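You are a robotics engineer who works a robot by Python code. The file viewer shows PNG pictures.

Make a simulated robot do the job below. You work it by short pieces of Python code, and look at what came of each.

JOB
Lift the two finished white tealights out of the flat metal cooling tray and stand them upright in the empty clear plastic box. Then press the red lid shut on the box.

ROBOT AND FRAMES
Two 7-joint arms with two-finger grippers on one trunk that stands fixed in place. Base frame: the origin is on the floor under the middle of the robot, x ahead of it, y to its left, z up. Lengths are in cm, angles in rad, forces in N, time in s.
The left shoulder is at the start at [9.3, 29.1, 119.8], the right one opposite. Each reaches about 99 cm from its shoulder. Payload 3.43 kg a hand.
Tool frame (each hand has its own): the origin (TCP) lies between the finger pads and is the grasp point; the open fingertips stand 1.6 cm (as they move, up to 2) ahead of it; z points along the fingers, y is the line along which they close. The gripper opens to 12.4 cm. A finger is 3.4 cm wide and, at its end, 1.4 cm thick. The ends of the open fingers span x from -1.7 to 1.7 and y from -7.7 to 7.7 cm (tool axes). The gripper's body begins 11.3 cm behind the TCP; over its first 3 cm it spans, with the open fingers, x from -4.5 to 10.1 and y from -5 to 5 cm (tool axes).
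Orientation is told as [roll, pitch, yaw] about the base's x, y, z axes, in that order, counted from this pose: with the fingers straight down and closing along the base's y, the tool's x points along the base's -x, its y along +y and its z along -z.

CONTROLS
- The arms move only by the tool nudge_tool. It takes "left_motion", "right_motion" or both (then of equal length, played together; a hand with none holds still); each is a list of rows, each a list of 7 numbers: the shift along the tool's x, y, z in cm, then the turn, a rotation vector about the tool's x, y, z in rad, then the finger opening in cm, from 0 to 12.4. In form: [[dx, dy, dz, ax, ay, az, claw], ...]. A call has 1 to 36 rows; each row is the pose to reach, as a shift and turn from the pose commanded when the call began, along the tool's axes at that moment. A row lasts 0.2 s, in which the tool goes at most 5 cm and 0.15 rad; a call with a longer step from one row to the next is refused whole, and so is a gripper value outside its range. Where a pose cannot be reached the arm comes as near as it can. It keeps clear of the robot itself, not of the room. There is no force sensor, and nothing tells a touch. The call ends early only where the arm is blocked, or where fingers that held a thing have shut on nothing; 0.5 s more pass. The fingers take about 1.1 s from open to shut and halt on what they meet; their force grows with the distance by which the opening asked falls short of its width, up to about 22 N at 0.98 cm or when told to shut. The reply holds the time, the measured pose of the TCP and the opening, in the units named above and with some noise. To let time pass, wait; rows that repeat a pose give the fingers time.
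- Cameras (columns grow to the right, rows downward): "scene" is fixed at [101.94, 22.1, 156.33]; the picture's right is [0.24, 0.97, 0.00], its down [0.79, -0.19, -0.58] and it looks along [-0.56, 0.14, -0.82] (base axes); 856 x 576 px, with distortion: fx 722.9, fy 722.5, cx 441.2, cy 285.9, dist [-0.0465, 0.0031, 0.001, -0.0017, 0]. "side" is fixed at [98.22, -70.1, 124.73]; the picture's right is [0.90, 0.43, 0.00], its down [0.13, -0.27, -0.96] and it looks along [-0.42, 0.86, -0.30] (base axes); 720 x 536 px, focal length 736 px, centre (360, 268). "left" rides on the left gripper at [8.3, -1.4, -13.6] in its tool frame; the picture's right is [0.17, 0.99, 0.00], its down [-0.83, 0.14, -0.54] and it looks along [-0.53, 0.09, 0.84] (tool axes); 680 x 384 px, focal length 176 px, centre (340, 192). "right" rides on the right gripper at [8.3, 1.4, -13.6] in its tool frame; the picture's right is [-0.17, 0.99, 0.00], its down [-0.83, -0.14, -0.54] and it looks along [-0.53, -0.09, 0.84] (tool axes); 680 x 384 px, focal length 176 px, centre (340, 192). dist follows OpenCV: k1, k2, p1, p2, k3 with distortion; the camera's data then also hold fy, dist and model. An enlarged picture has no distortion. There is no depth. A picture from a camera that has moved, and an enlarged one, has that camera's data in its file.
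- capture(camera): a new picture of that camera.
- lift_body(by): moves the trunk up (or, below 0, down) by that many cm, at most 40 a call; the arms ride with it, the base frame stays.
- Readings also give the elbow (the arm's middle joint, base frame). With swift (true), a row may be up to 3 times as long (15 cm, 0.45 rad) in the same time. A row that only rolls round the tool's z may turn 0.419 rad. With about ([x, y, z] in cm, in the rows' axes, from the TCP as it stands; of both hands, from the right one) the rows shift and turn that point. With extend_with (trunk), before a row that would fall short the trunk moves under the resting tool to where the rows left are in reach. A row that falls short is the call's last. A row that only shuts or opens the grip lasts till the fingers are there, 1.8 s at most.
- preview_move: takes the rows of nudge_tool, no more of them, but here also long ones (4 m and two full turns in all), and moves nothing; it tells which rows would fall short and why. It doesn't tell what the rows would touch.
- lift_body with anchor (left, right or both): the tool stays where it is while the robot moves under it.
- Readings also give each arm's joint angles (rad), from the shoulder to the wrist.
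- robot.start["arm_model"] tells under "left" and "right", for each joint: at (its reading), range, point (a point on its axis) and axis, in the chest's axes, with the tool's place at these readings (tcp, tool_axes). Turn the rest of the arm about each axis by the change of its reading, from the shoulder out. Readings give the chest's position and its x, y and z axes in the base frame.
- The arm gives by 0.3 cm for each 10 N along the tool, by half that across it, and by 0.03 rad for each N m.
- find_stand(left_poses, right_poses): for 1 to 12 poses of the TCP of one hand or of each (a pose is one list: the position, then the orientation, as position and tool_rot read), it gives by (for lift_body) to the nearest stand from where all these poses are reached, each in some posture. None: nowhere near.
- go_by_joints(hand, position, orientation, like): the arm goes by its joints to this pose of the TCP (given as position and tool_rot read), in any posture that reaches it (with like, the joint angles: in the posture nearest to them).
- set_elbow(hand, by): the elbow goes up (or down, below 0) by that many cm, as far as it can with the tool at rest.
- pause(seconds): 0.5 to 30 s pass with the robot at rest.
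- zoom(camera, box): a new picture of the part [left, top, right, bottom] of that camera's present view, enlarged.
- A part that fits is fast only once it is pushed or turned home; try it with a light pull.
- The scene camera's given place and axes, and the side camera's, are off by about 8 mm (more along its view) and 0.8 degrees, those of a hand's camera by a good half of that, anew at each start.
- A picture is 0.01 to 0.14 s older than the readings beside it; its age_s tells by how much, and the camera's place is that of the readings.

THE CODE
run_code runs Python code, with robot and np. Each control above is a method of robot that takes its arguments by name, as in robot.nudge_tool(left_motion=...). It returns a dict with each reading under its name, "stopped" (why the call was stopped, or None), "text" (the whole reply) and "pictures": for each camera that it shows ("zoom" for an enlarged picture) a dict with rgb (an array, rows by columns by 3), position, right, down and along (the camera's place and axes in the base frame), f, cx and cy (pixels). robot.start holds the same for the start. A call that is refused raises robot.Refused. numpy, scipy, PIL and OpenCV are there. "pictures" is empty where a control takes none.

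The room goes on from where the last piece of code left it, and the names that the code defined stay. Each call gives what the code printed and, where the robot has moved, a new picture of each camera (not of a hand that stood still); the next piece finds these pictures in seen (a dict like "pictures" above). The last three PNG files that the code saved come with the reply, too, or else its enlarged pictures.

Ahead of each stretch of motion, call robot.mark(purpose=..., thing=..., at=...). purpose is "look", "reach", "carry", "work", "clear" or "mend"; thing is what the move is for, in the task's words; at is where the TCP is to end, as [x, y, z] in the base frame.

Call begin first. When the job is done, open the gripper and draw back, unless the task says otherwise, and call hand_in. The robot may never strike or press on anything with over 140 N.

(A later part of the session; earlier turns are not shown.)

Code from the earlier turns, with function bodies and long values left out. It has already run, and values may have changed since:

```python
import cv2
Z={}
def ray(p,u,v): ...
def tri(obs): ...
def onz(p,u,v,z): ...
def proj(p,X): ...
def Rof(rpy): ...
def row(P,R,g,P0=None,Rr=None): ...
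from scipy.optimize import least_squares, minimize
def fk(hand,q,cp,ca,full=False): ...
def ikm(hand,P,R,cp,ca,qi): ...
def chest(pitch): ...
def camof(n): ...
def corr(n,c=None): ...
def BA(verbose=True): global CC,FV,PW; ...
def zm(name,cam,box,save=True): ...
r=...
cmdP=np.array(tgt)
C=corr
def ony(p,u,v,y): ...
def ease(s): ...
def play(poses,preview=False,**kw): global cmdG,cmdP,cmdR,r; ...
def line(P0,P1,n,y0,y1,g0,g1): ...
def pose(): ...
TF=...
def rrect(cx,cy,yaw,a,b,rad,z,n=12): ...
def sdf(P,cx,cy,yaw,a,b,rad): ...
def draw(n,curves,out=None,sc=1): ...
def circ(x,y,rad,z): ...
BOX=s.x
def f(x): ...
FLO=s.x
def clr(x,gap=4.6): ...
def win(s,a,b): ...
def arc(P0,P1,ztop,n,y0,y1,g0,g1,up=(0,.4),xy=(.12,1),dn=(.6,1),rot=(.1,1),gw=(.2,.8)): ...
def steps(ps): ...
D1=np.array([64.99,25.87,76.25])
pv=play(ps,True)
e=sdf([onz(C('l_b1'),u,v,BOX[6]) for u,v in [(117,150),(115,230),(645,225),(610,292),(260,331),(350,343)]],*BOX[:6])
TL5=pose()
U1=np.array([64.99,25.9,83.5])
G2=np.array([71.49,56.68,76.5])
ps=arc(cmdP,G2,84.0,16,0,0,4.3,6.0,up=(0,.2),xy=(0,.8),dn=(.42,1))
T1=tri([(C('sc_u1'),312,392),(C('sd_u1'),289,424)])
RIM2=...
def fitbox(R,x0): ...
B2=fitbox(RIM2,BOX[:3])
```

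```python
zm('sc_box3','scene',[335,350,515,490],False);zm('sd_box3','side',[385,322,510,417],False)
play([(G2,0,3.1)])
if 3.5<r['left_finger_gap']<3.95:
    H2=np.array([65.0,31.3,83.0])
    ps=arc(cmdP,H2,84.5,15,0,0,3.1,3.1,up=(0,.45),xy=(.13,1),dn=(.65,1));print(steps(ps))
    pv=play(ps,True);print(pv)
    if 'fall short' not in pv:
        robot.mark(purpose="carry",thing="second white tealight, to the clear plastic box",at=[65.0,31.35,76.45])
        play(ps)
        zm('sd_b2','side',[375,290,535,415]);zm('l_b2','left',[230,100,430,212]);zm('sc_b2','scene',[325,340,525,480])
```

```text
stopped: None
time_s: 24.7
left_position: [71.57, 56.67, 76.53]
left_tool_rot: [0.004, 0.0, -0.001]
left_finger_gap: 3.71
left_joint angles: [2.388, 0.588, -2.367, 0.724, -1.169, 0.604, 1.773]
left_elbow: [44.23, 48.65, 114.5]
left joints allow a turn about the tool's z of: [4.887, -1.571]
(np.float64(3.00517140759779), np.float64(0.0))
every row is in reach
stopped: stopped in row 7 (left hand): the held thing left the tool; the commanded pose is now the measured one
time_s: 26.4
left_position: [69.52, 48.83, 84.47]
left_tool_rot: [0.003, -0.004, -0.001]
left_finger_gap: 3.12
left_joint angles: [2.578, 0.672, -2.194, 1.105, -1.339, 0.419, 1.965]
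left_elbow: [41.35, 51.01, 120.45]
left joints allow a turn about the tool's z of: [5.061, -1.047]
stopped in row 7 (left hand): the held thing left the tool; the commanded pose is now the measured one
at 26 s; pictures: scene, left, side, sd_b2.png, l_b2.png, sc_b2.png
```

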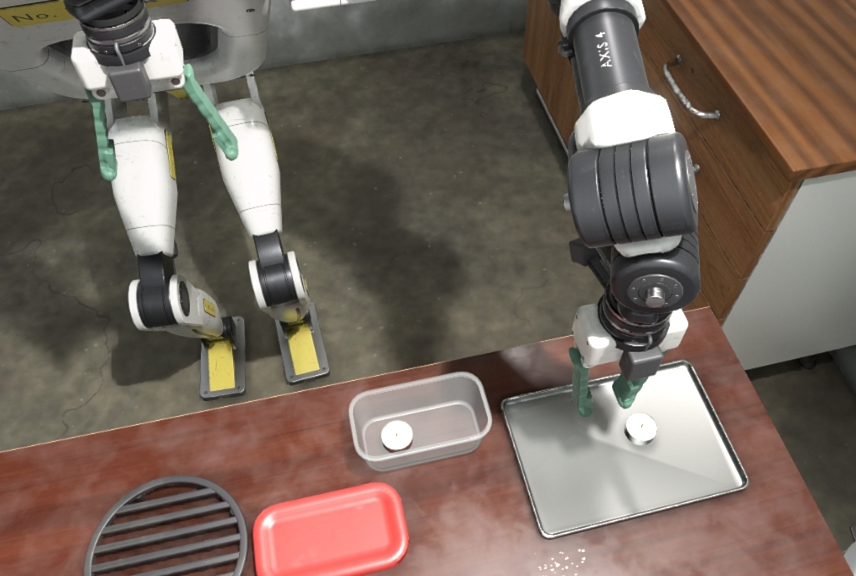

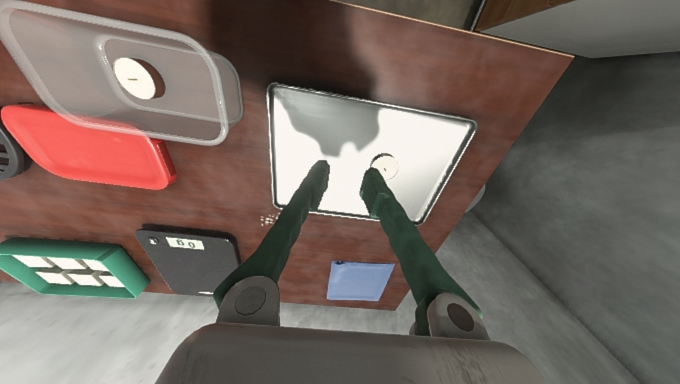

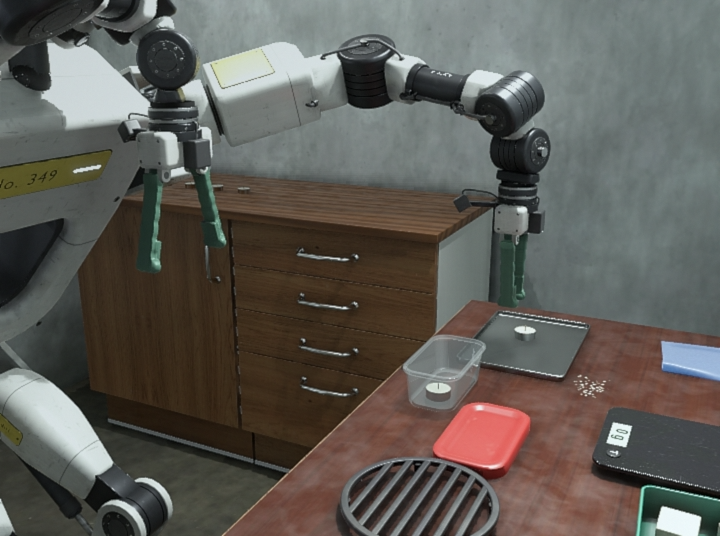

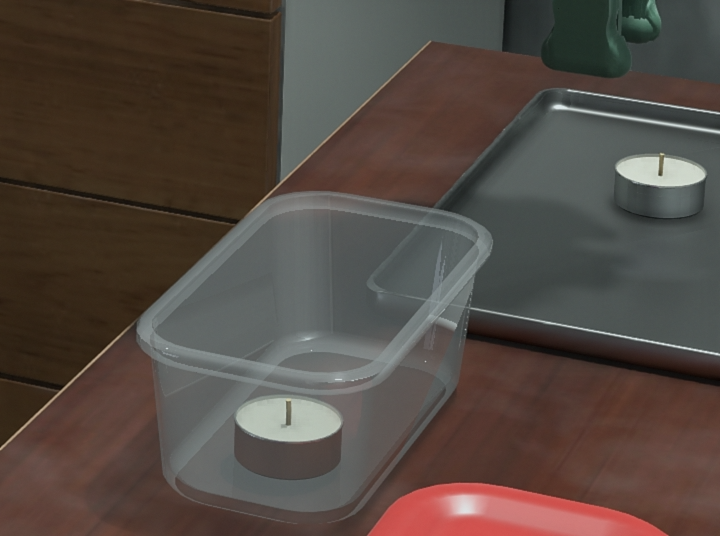

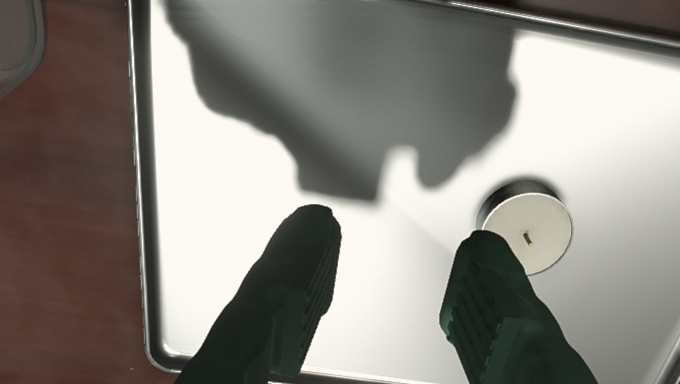

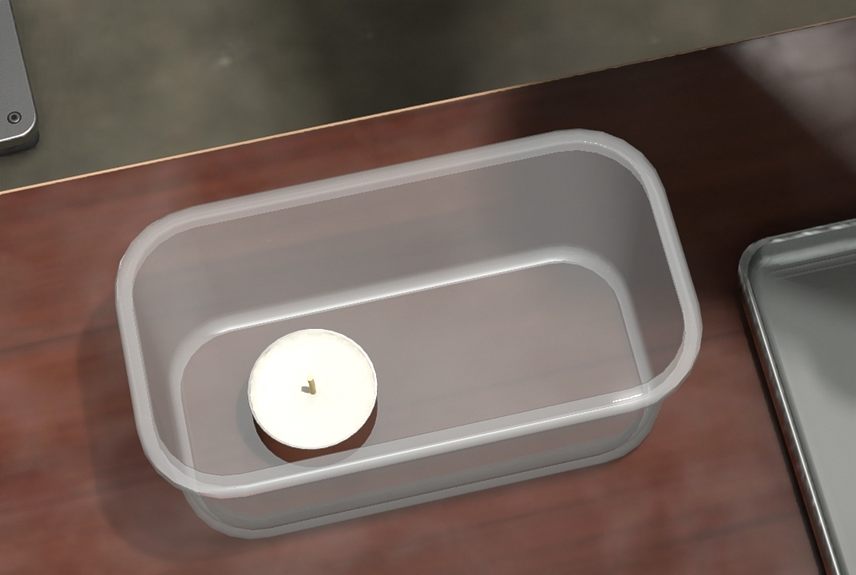

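```python
cmdP,cmdR=pose();cmdG=3.1
zm('sc_t3','scene',[570,385,710,485]);zm('sd_t3','side',[470,270,595,365]);zm('l_t3','left',[300,140,420,208])
```

```text
at 26 s; pictures: sc_t3.png, sd_t3.png, l_t3.png
```

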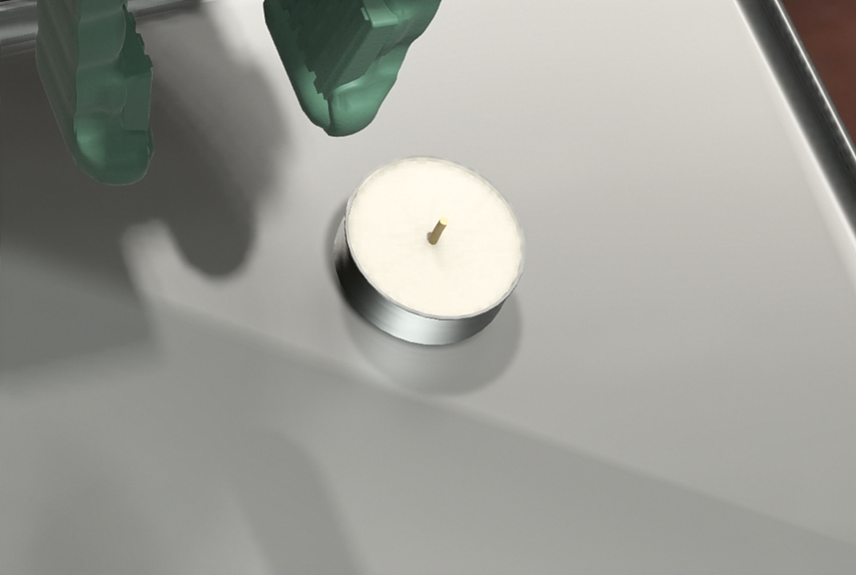

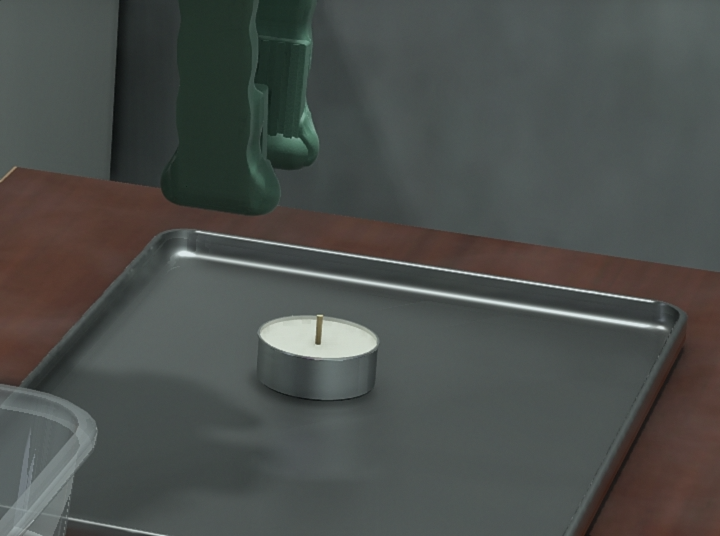

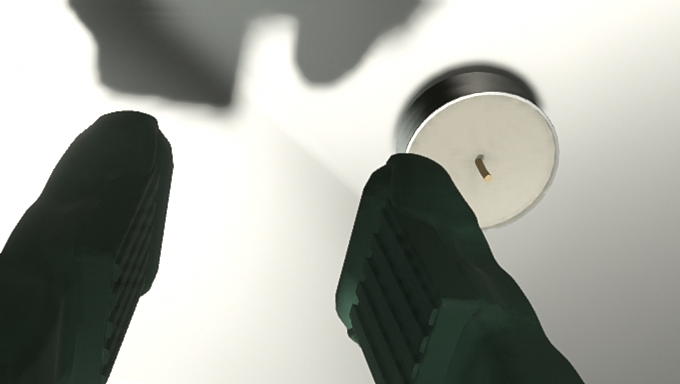

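```python
T2=tri([(C('sc_t3'),434,241),(C('sd_t3'),318.5,344),(C('l_t3'),479,160)]);print(T2)
Q=np.array([onz(C('sc_t3'),u,v,75.88)[:2] for u,v in [(345,225),(524,250),(420,156),(450,320)]]);s=least_squares(lambda x:np.linalg.norm(Q-x[:2],axis=1)-x[2],[*Q.mean(0),2]);print(s.x)
G3=np.array([T2[0][0]-0.02,T2[0][1],76.33])
ps=arc(cmdP,G3,cmdP[2],10,0,0,3.1,6.0,xy=(0,.6),dn=(.15,1),gw=(0,.5));print(steps(ps))
pv=play(ps,True);print(pv)
if 'fall short' not in pv:
    robot.mark(purpose="mend",thing="second white tealight, slipped back into the tray",at=G3.tolist())
    play(ps)
    zm('sd_g3','side',[465,280,585,370]);zm('l_g3','left',[270,135,410,215]);zm('sc_g3','scene',[570,380,720,480])
```

```text
(array([70.94, 54.83, 75.7 ]), [0.03, 0.02, 0.02])
[70.904 54.828  1.899]
(np.float64(1.8042236944769798), np.float64(0.0))
every row is in reach
stopped: None
time_s: 28.7
left_position: [70.92, 54.88, 76.39]
left_tool_rot: [0.0, 0.001, -0.001]
left_finger_gap: 6.0
left_joint angles: [2.384, 0.634, -2.238, 0.81, -1.227, 0.483, 1.784]
left_elbow: [43.43, 50.0, 114.67]
left joints allow a turn about the tool's z of: [4.887, -1.396]
at 29 s; pictures: scene, left, side, sd_g3.png, l_g3.png, sc_g3.png
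```

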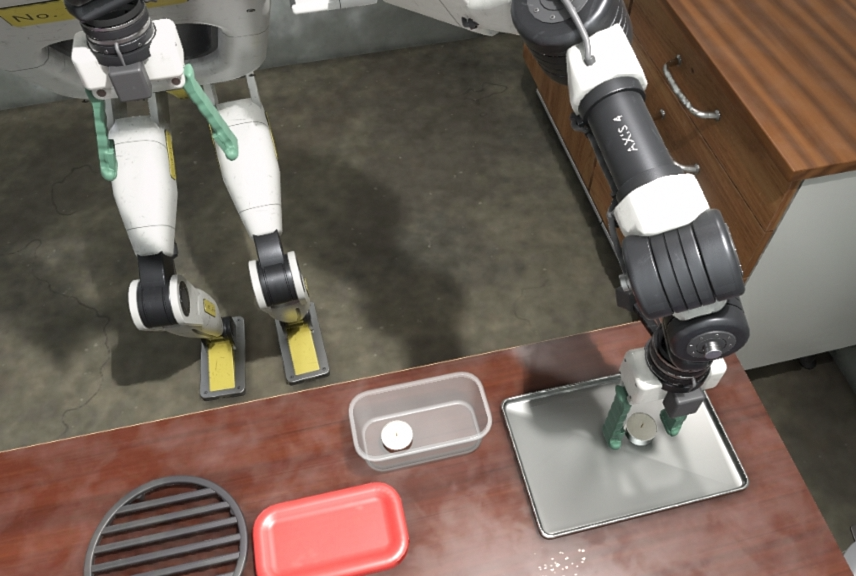

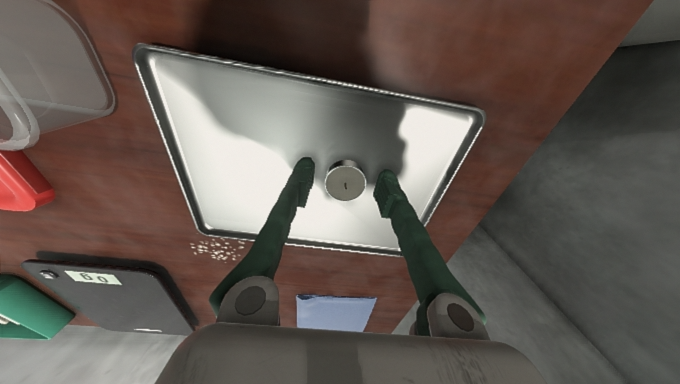

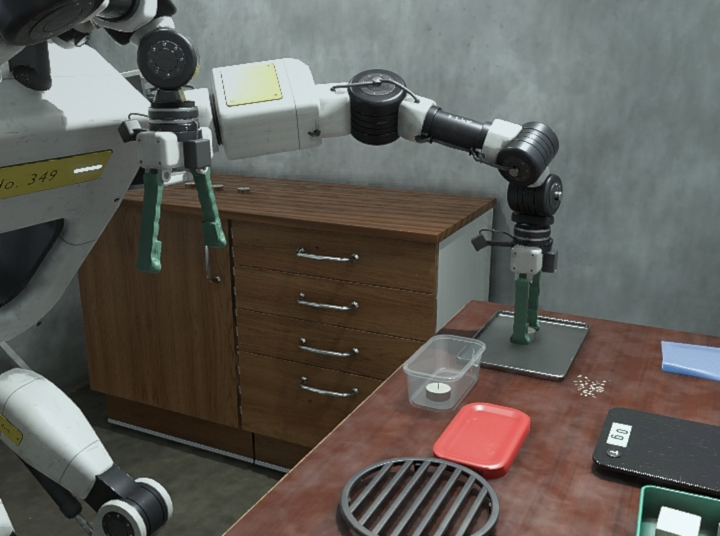

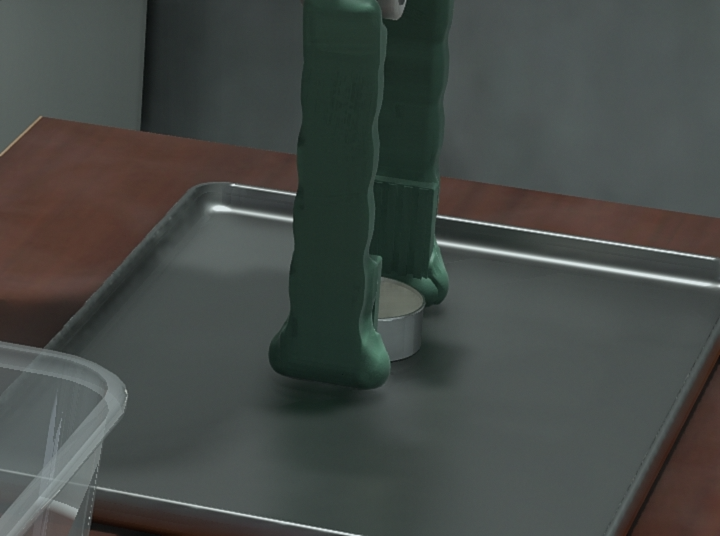

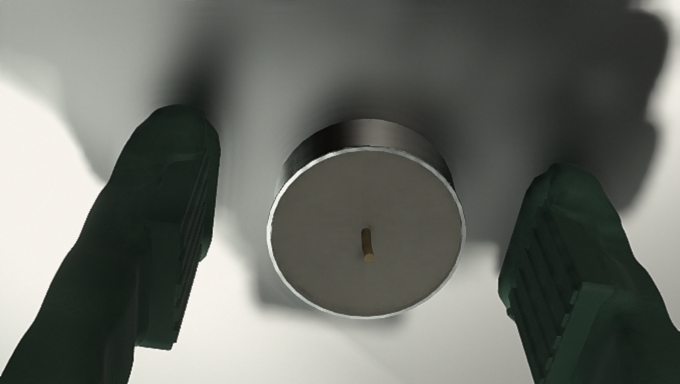

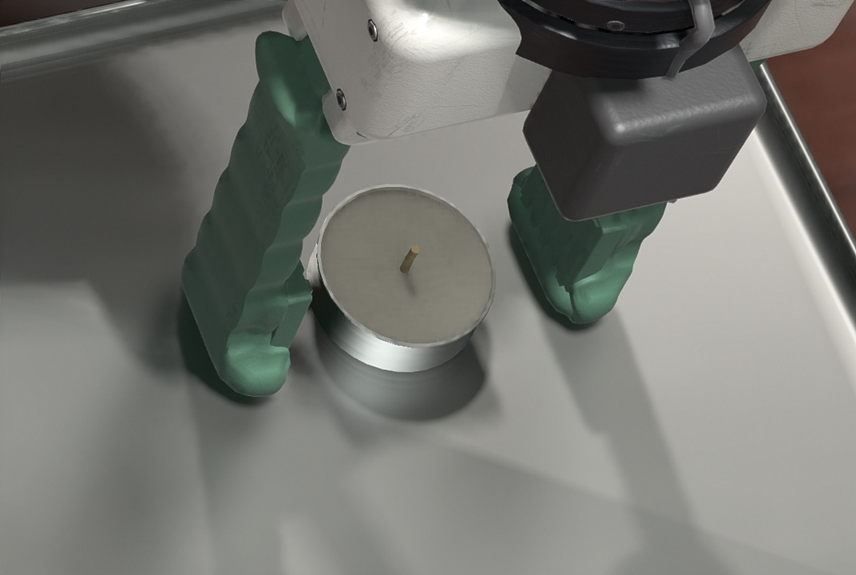

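```python
G3b=G3-[0,0,0.05]
play([(G3b,0,4.6),(G3b,0,2.9)])
zm('sd_h3','side',[465,280,585,370]);zm('l_h3','left',[285,150,405,218]);zm('sc_h3','scene',[570,380,720,480])
```

```text
stopped: None
time_s: 30.6
left_position: [70.93, 54.91, 76.42]
left_tool_rot: [0.002, 0.001, -0.001]
left_finger_gap: 3.71
left_joint angles: [2.384, 0.635, -2.236, 0.813, -1.227, 0.48, 1.787]
left_elbow: [43.43, 50.0, 114.67]
left joints allow a turn about the tool's z of: [4.887, -1.396]
at 31 s; pictures: scene, left, side, sd_h3.png, l_h3.png, sc_h3.png
```

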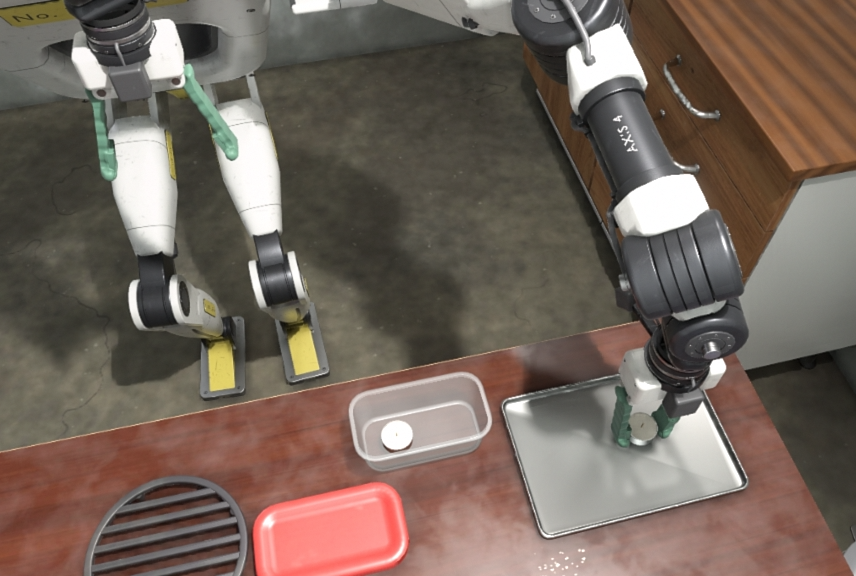

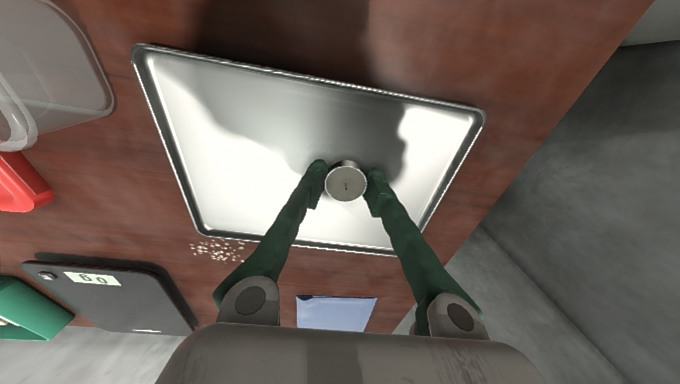

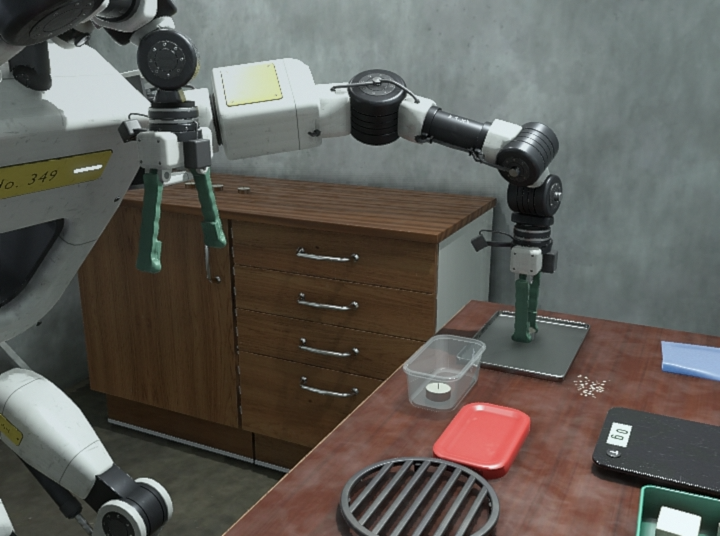

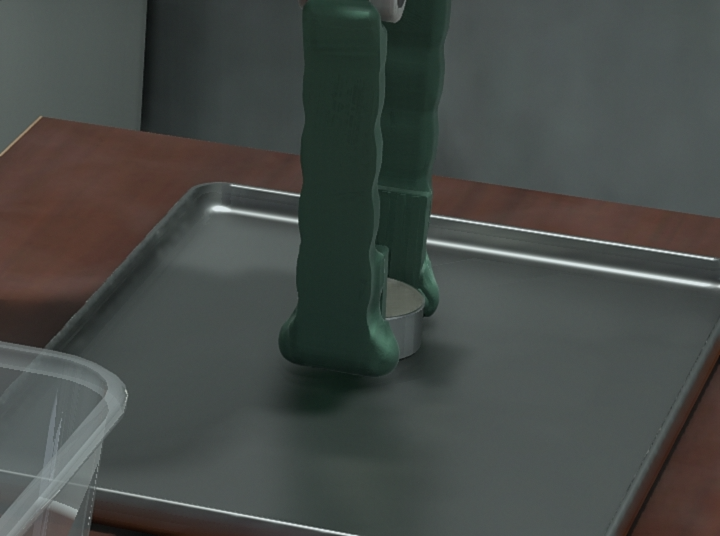

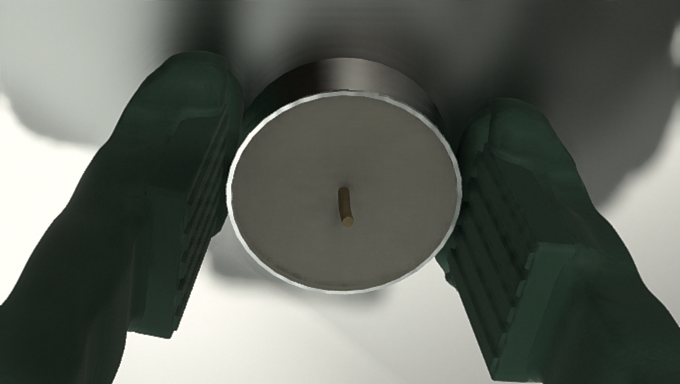

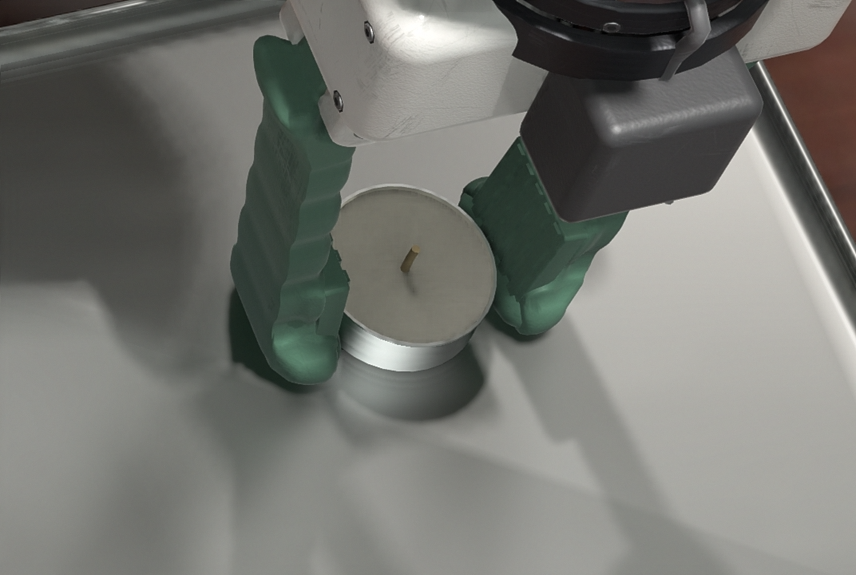

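```python
H2=np.array([65.0,31.25,83.0])
ps=arc(cmdP,H2,83.8,20,0,0,2.9,2.9,up=(0,.52),xy=(.15,1),dn=(.7,1));print(steps(ps))
print([(round(p[0][1],1),round(p[0][2],1)) for p in ps])
pv=play(ps,True);print(pv)
if 'fall short' not in pv:
    robot.mark(purpose="carry",thing="second white tealight, to the clear plastic box",at=[65.0,31.35,76.4])
    play(ps)
    zm('sd_b2','side',[375,290,535,415]);zm('l_b2','left',[230,100,430,212]);zm('sc_b2','scene',[325,340,525,480])
```

```text
(np.float64(2.1426831069712993), np.float64(0.0))
[(np.float64(54.8), np.float64(76.5)), (np.float64(54.8), np.float64(77.0)), (np.float64(54.8), np.float64(77.8)), (np.float64(54.6), np.float64(78.8)), (np.float64(53.9), np.float64(79.8)), (np.float64(52.9), np.float64(80.9)), (np.float64(51.5), np.float64(81.9)), (np.float64(49.9), np.float64(82.8)), (np.float64(48.1), np.float64(83.4)), (np.float64(46.1), np.float64(83.8)), (np.float64(44.1), np.float64(83.8)), (np.float64(42.0), np.float64(83.8)), (np.float64(40.0), np.float64(83.8)), (np.float64(38.0), np.float64(83.8)), (np.float64(36.2), np.float64(83.7)), (np.float64(34.6), np.float64(83.6)), (np.float64(33.2), np.float64(83.4)), (np.float64(32.2), np.float64(83.2)), (np.float64(31.5), np.float64(83.1)), (np.float64(31.2), np.float64(83.0))]
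every row is in reach
stopped: None
time_s: 34.9
left_position: [64.95, 31.38, 83.1]
left_tool_rot: [0.001, -0.001, -0.001]
left_finger_gap: 3.71
left_joint angles: [2.573, 0.581, -2.063, 1.545, -1.286, 0.3, 2.501]
left_elbow: [43.06, 47.98, 121.68]
left joints allow a turn about the tool's z of: [5.585, -0.524]
at 35 s; pictures: scene, left, side, sd_b2.png, l_b2.png, sc_b2.png
```

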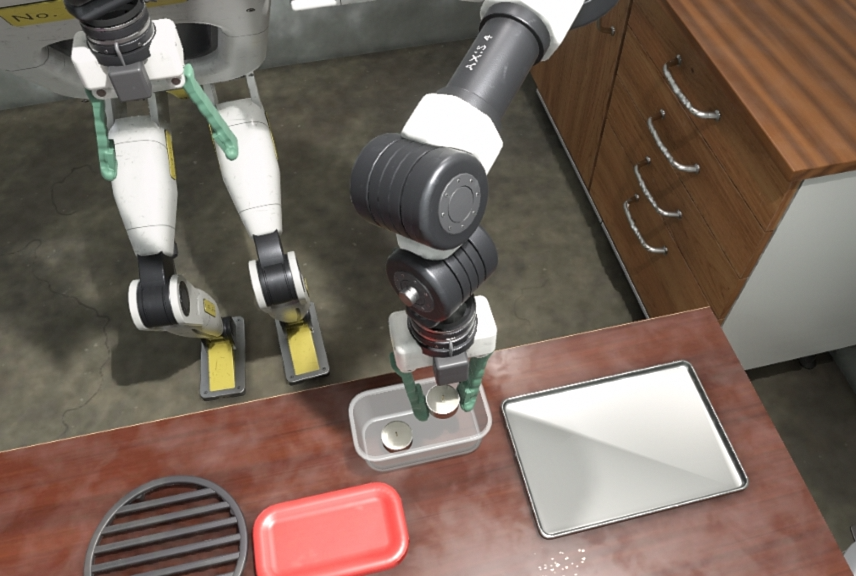

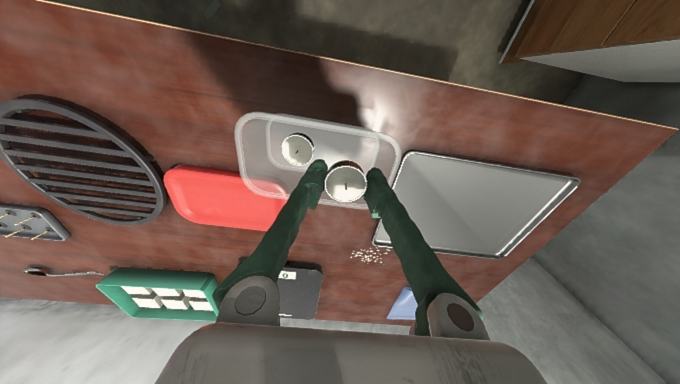

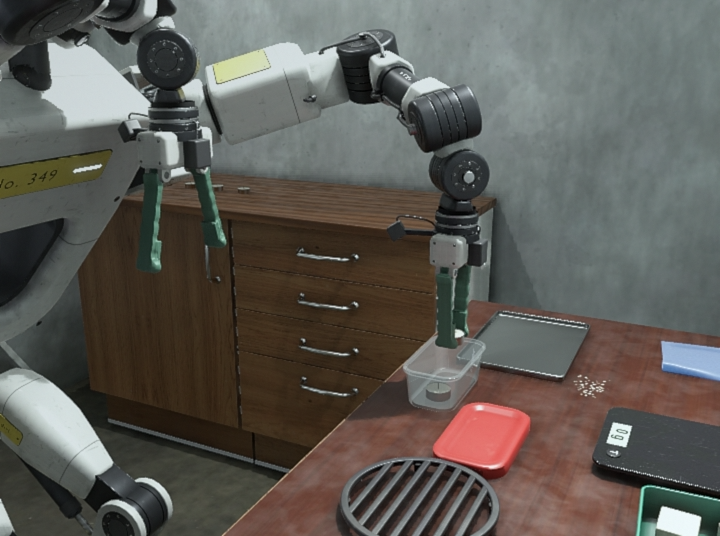

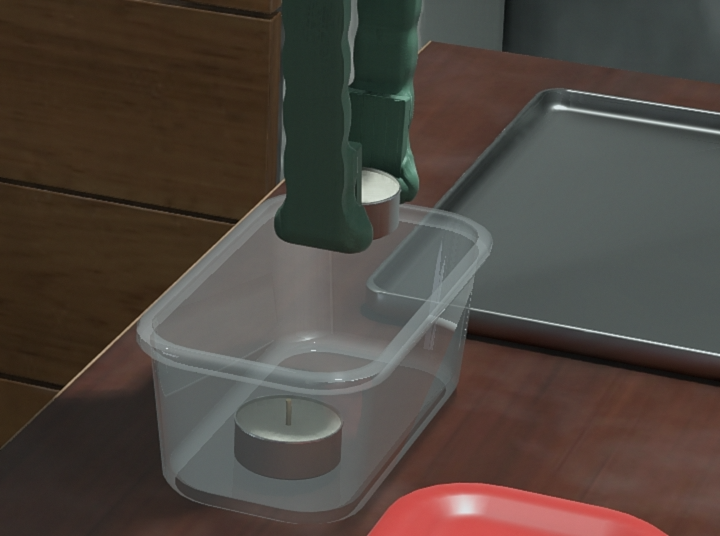

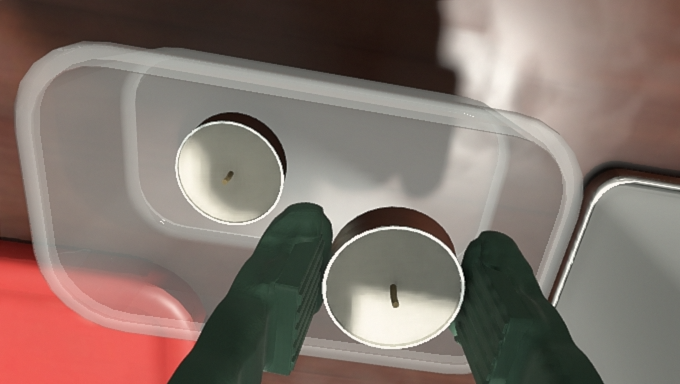

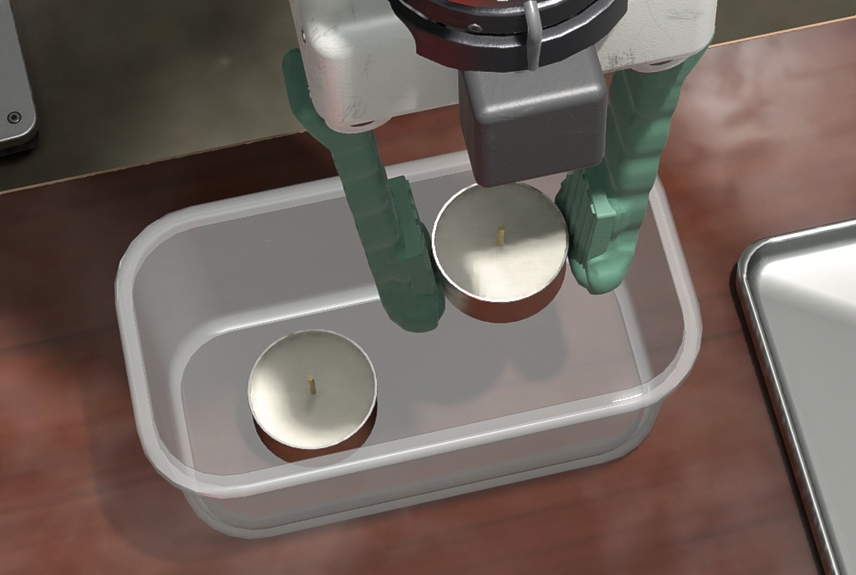

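```python
zm('l_lidb2','left',[155,155,295,235],False)
D2=np.array([65.0,31.3,76.3])
play(line(cmdP,D2,8,0,0,2.9,2.9))
zm('sd_d2','side',[375,290,535,415]);zm('sc_d2','scene',[325,340,525,480])
```

```text
stopped: None
time_s: 37.0
left_position: [64.99, 31.28, 76.31]
left_tool_rot: [-0.001, -0.001, -0.001]
left_finger_gap: 3.71
left_joint angles: [2.461, 0.576, -2.091, 1.522, -1.192, 0.218, 2.505]
left_elbow: [44.38, 47.7, 117.92]
left joints allow a turn about the tool's z of: [5.585, -0.524]
at 37 s; pictures: scene, left, side, sd_d2.png, sc_d2.png
```

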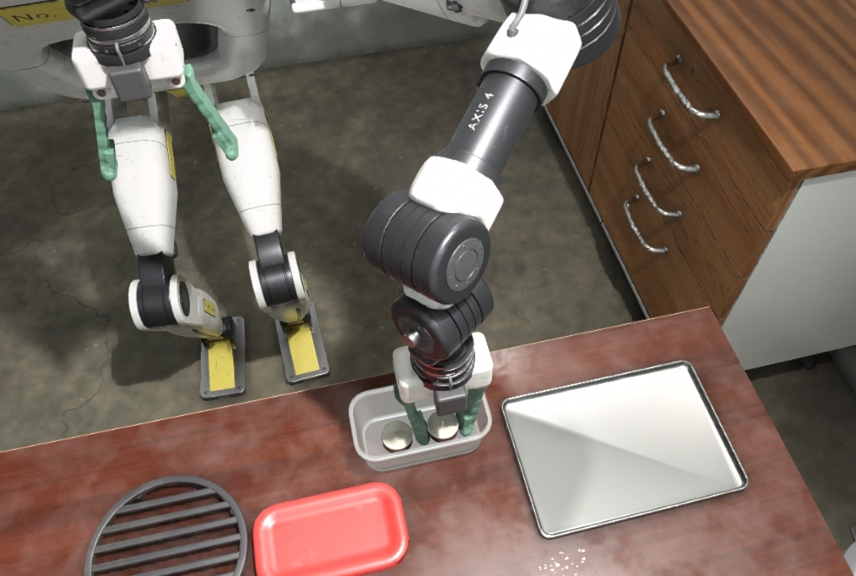

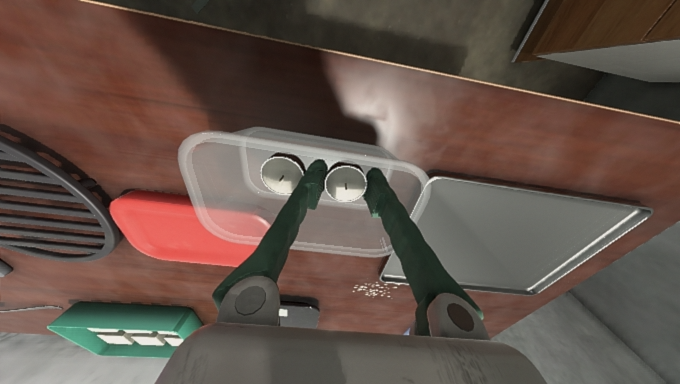

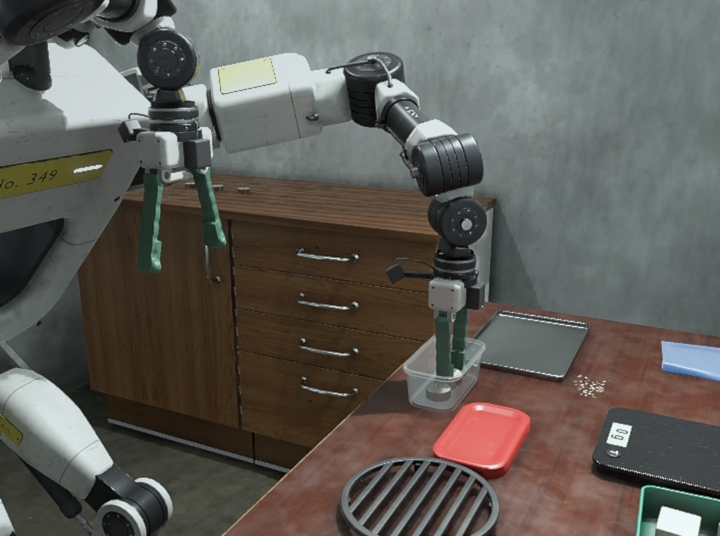

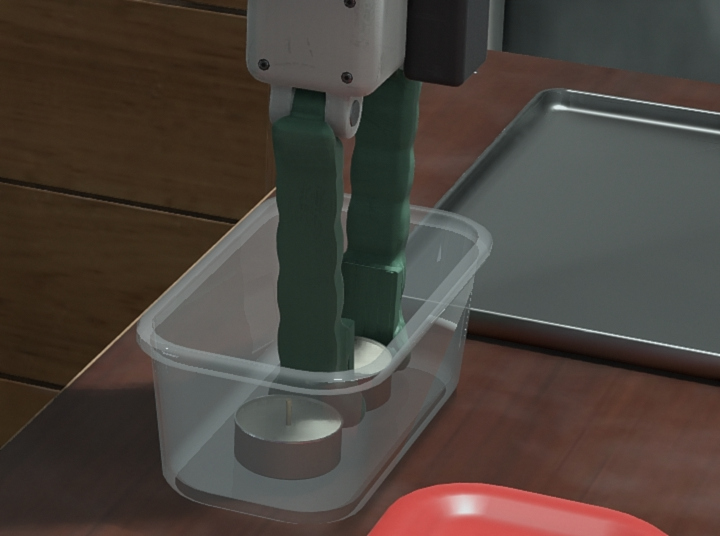

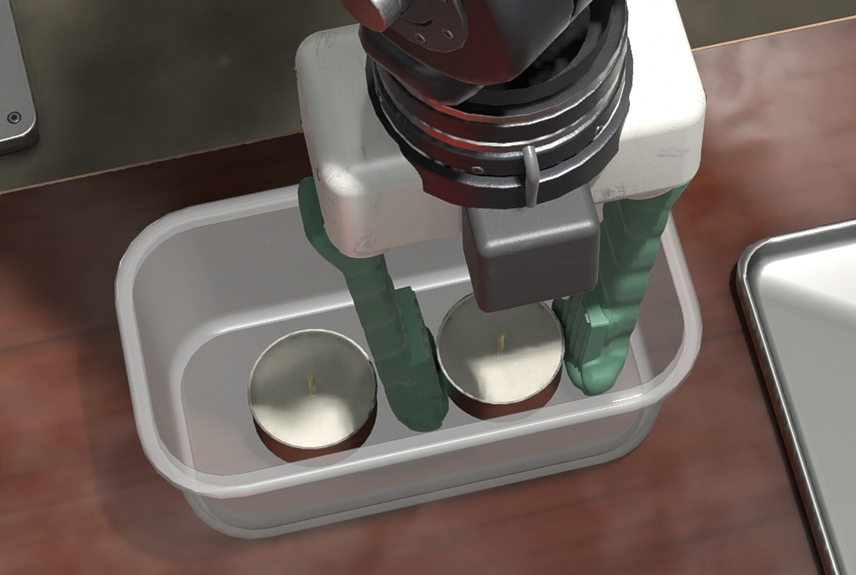

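```python
TL6=pose()
U2=np.array([65.0,31.3,83.5])
robot.mark(purpose="clear",thing="second white tealight in the box",at=U2.tolist())
play([(D2,0,4.2)]+line(D2,U2,7,0,0,4.2,4.2))
TF+=[('scl',1,-1,TL5,'sd_d1',205,111),('scl',-1,-1,TL5,'sd_d1',292,125),('scu',1,-1,TL5,'sd_d1',207,32),('scu',-1,-1,TL5,'sd_d1',294,46),('piv',-1,-1,TL5,'sd_d1',301,161),
('scl',1,-1,TL6,'sd_d2',263,65),('scl',-1,-1,TL6,'sd_d2',347,77),('piv',-1,-1,TL6,'sd_d2',355,112)]
def redpts(n):
    a=Z[n]['rgb'].astype(float);m=((a[...,0]-a[...,1])>(62 if n[:2]!='sc' else 95)).astype(np.uint8)
    m=cv2.morphologyEx(m,cv2.MORPH_OPEN,np.ones((3,3),np.uint8))
    c=max(cv2.findContours(m,cv2.RETR_EXTERNAL,cv2.CHAIN_APPROX_NONE)[0],key=cv2.contourArea)[:,0]
    return c[::max(1,len(c)//80)]+0.5
LP={'sc_lid':[(200,228),(400,182),(600,136),(660,128),(720,150),(750,190),(68,370),(72,460),(80,550),(85,310),(130,257),(600,568),(720,537),(770,500),(795,445),(657,554)],
'sd_lid':[(100,277),(165,190),(235,97),(275,66),(330,54),(390,58),(465,74),(540,90),(600,116),(627,145),(628,200),(570,318),(510,433),(490,463),(450,483),(400,491),(80,320),(80,355)],
'l_lid2':[(232,105),(220,185),(208,275),(220,304),(260,319),(350,326),(390,319),(417,298),(442,225),(467,145),(465,105),(445,80),(270,63),(245,77)],
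'l_lid1':[(74,195),(80,180),(125,156),(200,162),(90,245),(120,290),(170,319),(300,337),(420,349),(455,340),(476,310)],
'r_lid1':[(58,245),(65,215),(95,192),(200,181),(300,172),(70,297),(110,313),(200,306),(290,297),(330,278)]}
def lidcloud(x):
    cx,cy,yaw,a,b,rad,z0,z1,fr=x
    L=[rrect(cx,cy,yaw,a,b,rad,z0)]
    for t in np.linspace(0,np.pi/2,5):
        d=fr*(1-np.cos(t));L.append(rrect(cx,cy,yaw,a-d,b-d,rad-d,z1-fr+fr*np.sin(t)))
    return np.concatenate(L)
from scipy.spatial import ConvexHull
def silres(n,cloud,P):
    p=C(n);h=ConvexHull(proj(p,cloud));d=(np.array(P)@h.equations[:,:2].T+h.equations[:,2]).max(1)
    return d*((cloud.mean(0)-p['position'])@p['along'])/p['f']
f=lambda x:np.concatenate([silres(n,lidcloud(x),P)*(1 if n[0]=='s' else 0.5) for n,P in LP.items()]+[[(x[8]-0.4)*0.3]])
s=least_squares(f,[75,16,0,4.9,8.4,2.9,74.1,75.8,0.4],diff_step=None,loss='soft_l1',f_scale=0.05);LID=s.x;print(LID,s.fun.round(2))
zm('sc_u2','scene',[325,340,525,480])
for n in ['sc_lid','sd_lid']: draw(n,[rrect(*LID[:6],LID[6]),rrect(*LID[:6],LID[7]-LID[8])])
```

```text
stopped: None
time_s: 39.2
left_position: [65.06, 31.24, 83.58]
left_tool_rot: [-0.001, -0.002, -0.001]
left_finger_gap: 4.17
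left_joint angles: [2.587, 0.581, -2.065, 1.546, -1.29, 0.309, 2.503]
left_elbow: [43.09, 48.01, 121.88]
left joints allow a turn about the tool's z of: [5.585, -0.524]
[74.979 16.067  0.002  4.892  8.531  3.111 73.976 75.678  0.391] [-0.    0.01  0.02  0.04  0.02 -0.1  -0.02  0.03  0.04 -0.03 -0.01 -0.01  0.01  0.03 -0.06 -0.01 -0.03 -0.01 -0.   -0.01  0.02  0.03  0.02  0.01
  0.02  0.06  0.06 -0.03  0.    0.03  0.02  0.02 -0.01 -0.03  0.01  0.03  0.03  0.05 -0.01 -0.02 -0.03 -0.02 -0.02 -0.04 -0.03 -0.05 -0.04 -0.01
  0.01  0.06  0.   -0.01  0.04 -0.02 -0.04  0.    0.    0.06  0.01 -0.05 -0.14  0.04  0.   -0.03 -0.1  -0.08 -0.02 -0.02 -0.07 -0.  ]
at 39 s; pictures: scene, left, side, sc_u2.png, ov_sc_lid.png, ov_sd_lid.png
```

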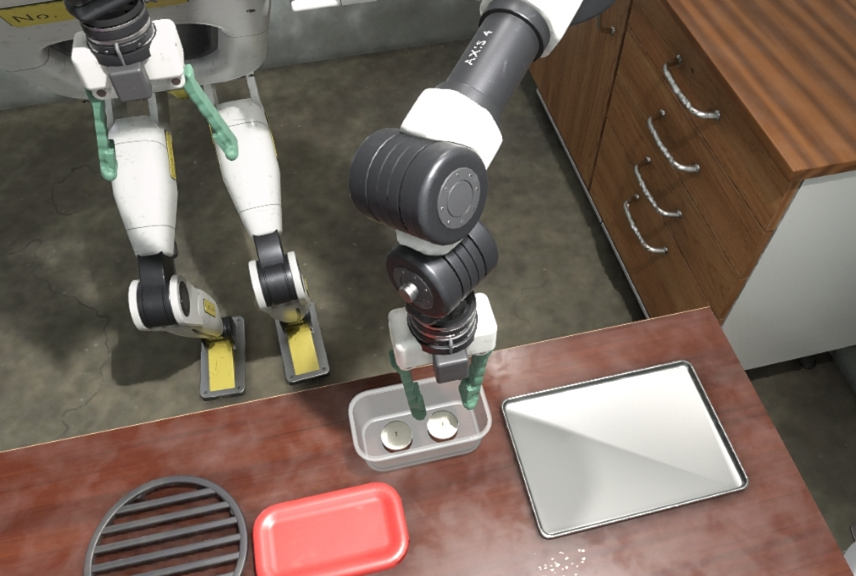

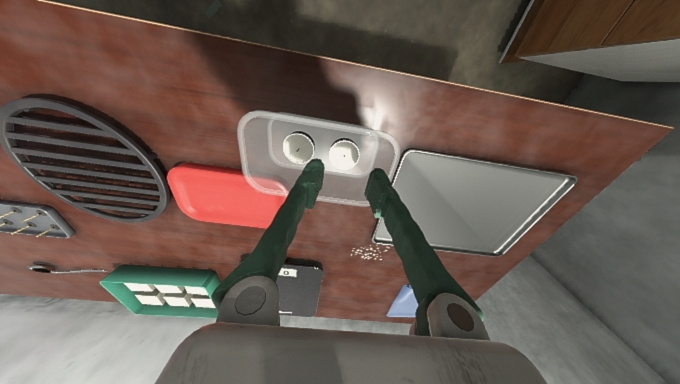

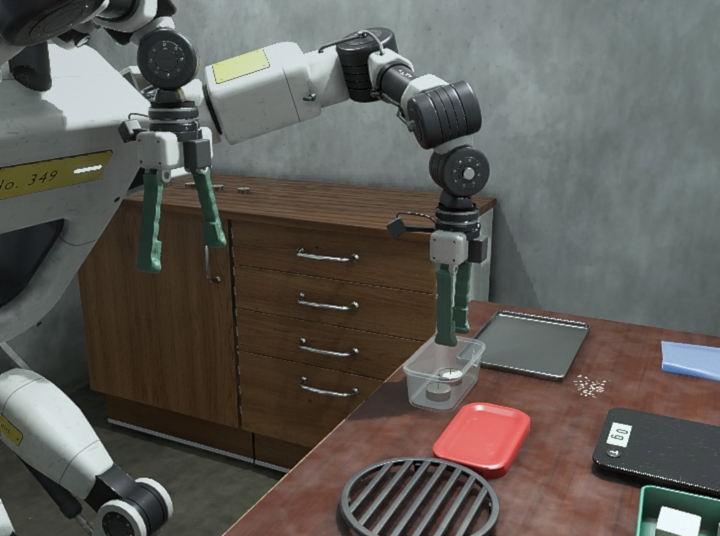

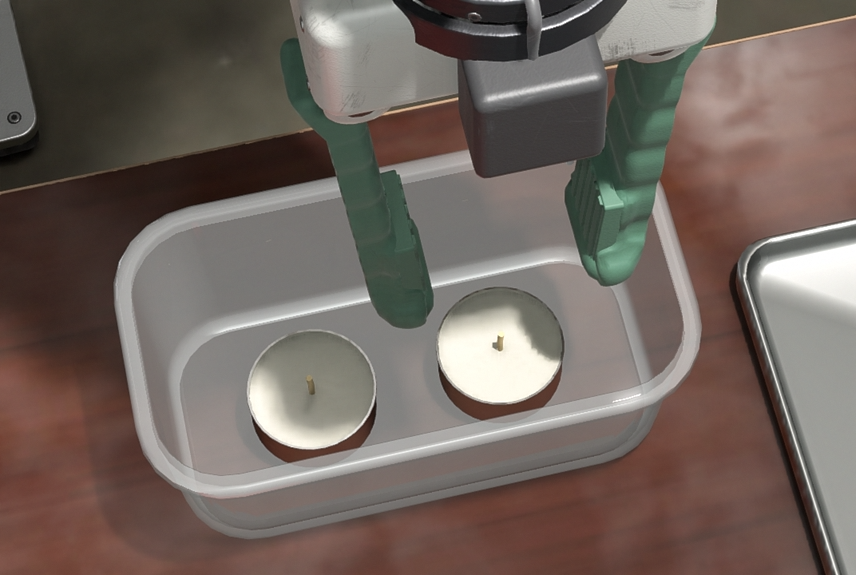

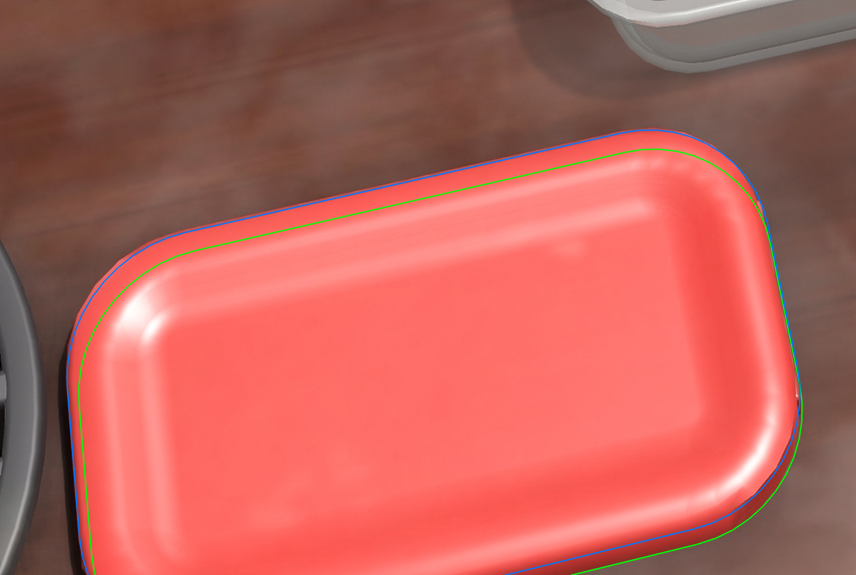

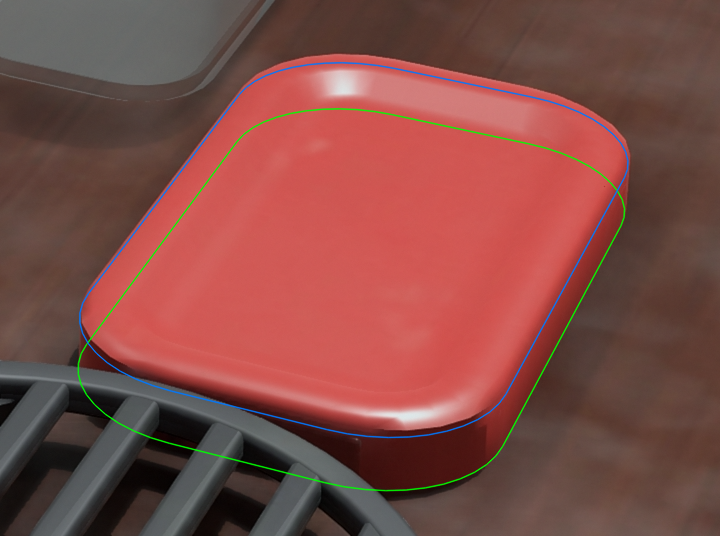

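```python
GL=np.array([74.98,16.07,75.97])
ps=arc(cmdP,GL,84.0,22,0,-np.pi/2,4.2,11.6,up=(0,.2),xy=(0,.72),dn=(.55,1),rot=(0,.76),gw=(.1,.65));print(steps(ps))
for P,y,g in ps:
    R=Rof([0,0,y]);T=np.array([P+R@[a,s*(g/2+b),1.9] for a in(-1.7,1.7) for s in(-1,1) for b in (0,1.5)])
    if T[0,2]<81: print(P.round(1),sdf(T,*B2,*BOX[3:6]).min().round(1))
pv=play(ps,True);print(pv)
if 'fall short' not in pv:
    robot.mark(purpose="reach",thing="red lid",at=GL.tolist())
    play(ps)
    zm('sd_gl','side',[410,375,560,488]);zm('l_gl','left',[220,95,470,265]);zm('sc_gl','scene',[240,455,420,576])
```

```text
(np.float64(1.7171598597940034), np.float64(0.1407131751968792))
[74.9 16.2 82.3] 3.1
[75.  16.1 81.2] 2.9
[75.  16.1 80. ] 2.9
[75.  16.1 78.8] 2.9
[75.  16.1 77.7] 2.9
[75.  16.1 76.8] 2.9
[75.  16.1 76.2] 2.9
[75.  16.1 76. ] 2.9
every row is in reach
stopped: None
time_s: 44.1
left_position: [74.93, 16.07, 76.0]
left_tool_rot: [-0.001, 0.0, -1.573]
left_finger_gap: 11.6
left_joint angles: [2.389, 0.024, -2.253, 0.862, -1.131, 0.557, 0.906]
left_elbow: [49.31, 27.61, 115.69]
left joints allow a turn about the tool's z of: [4.189, -2.269]
at 44 s; pictures: scene, left, side, sd_gl.png, l_gl.png, sc_gl.png
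```

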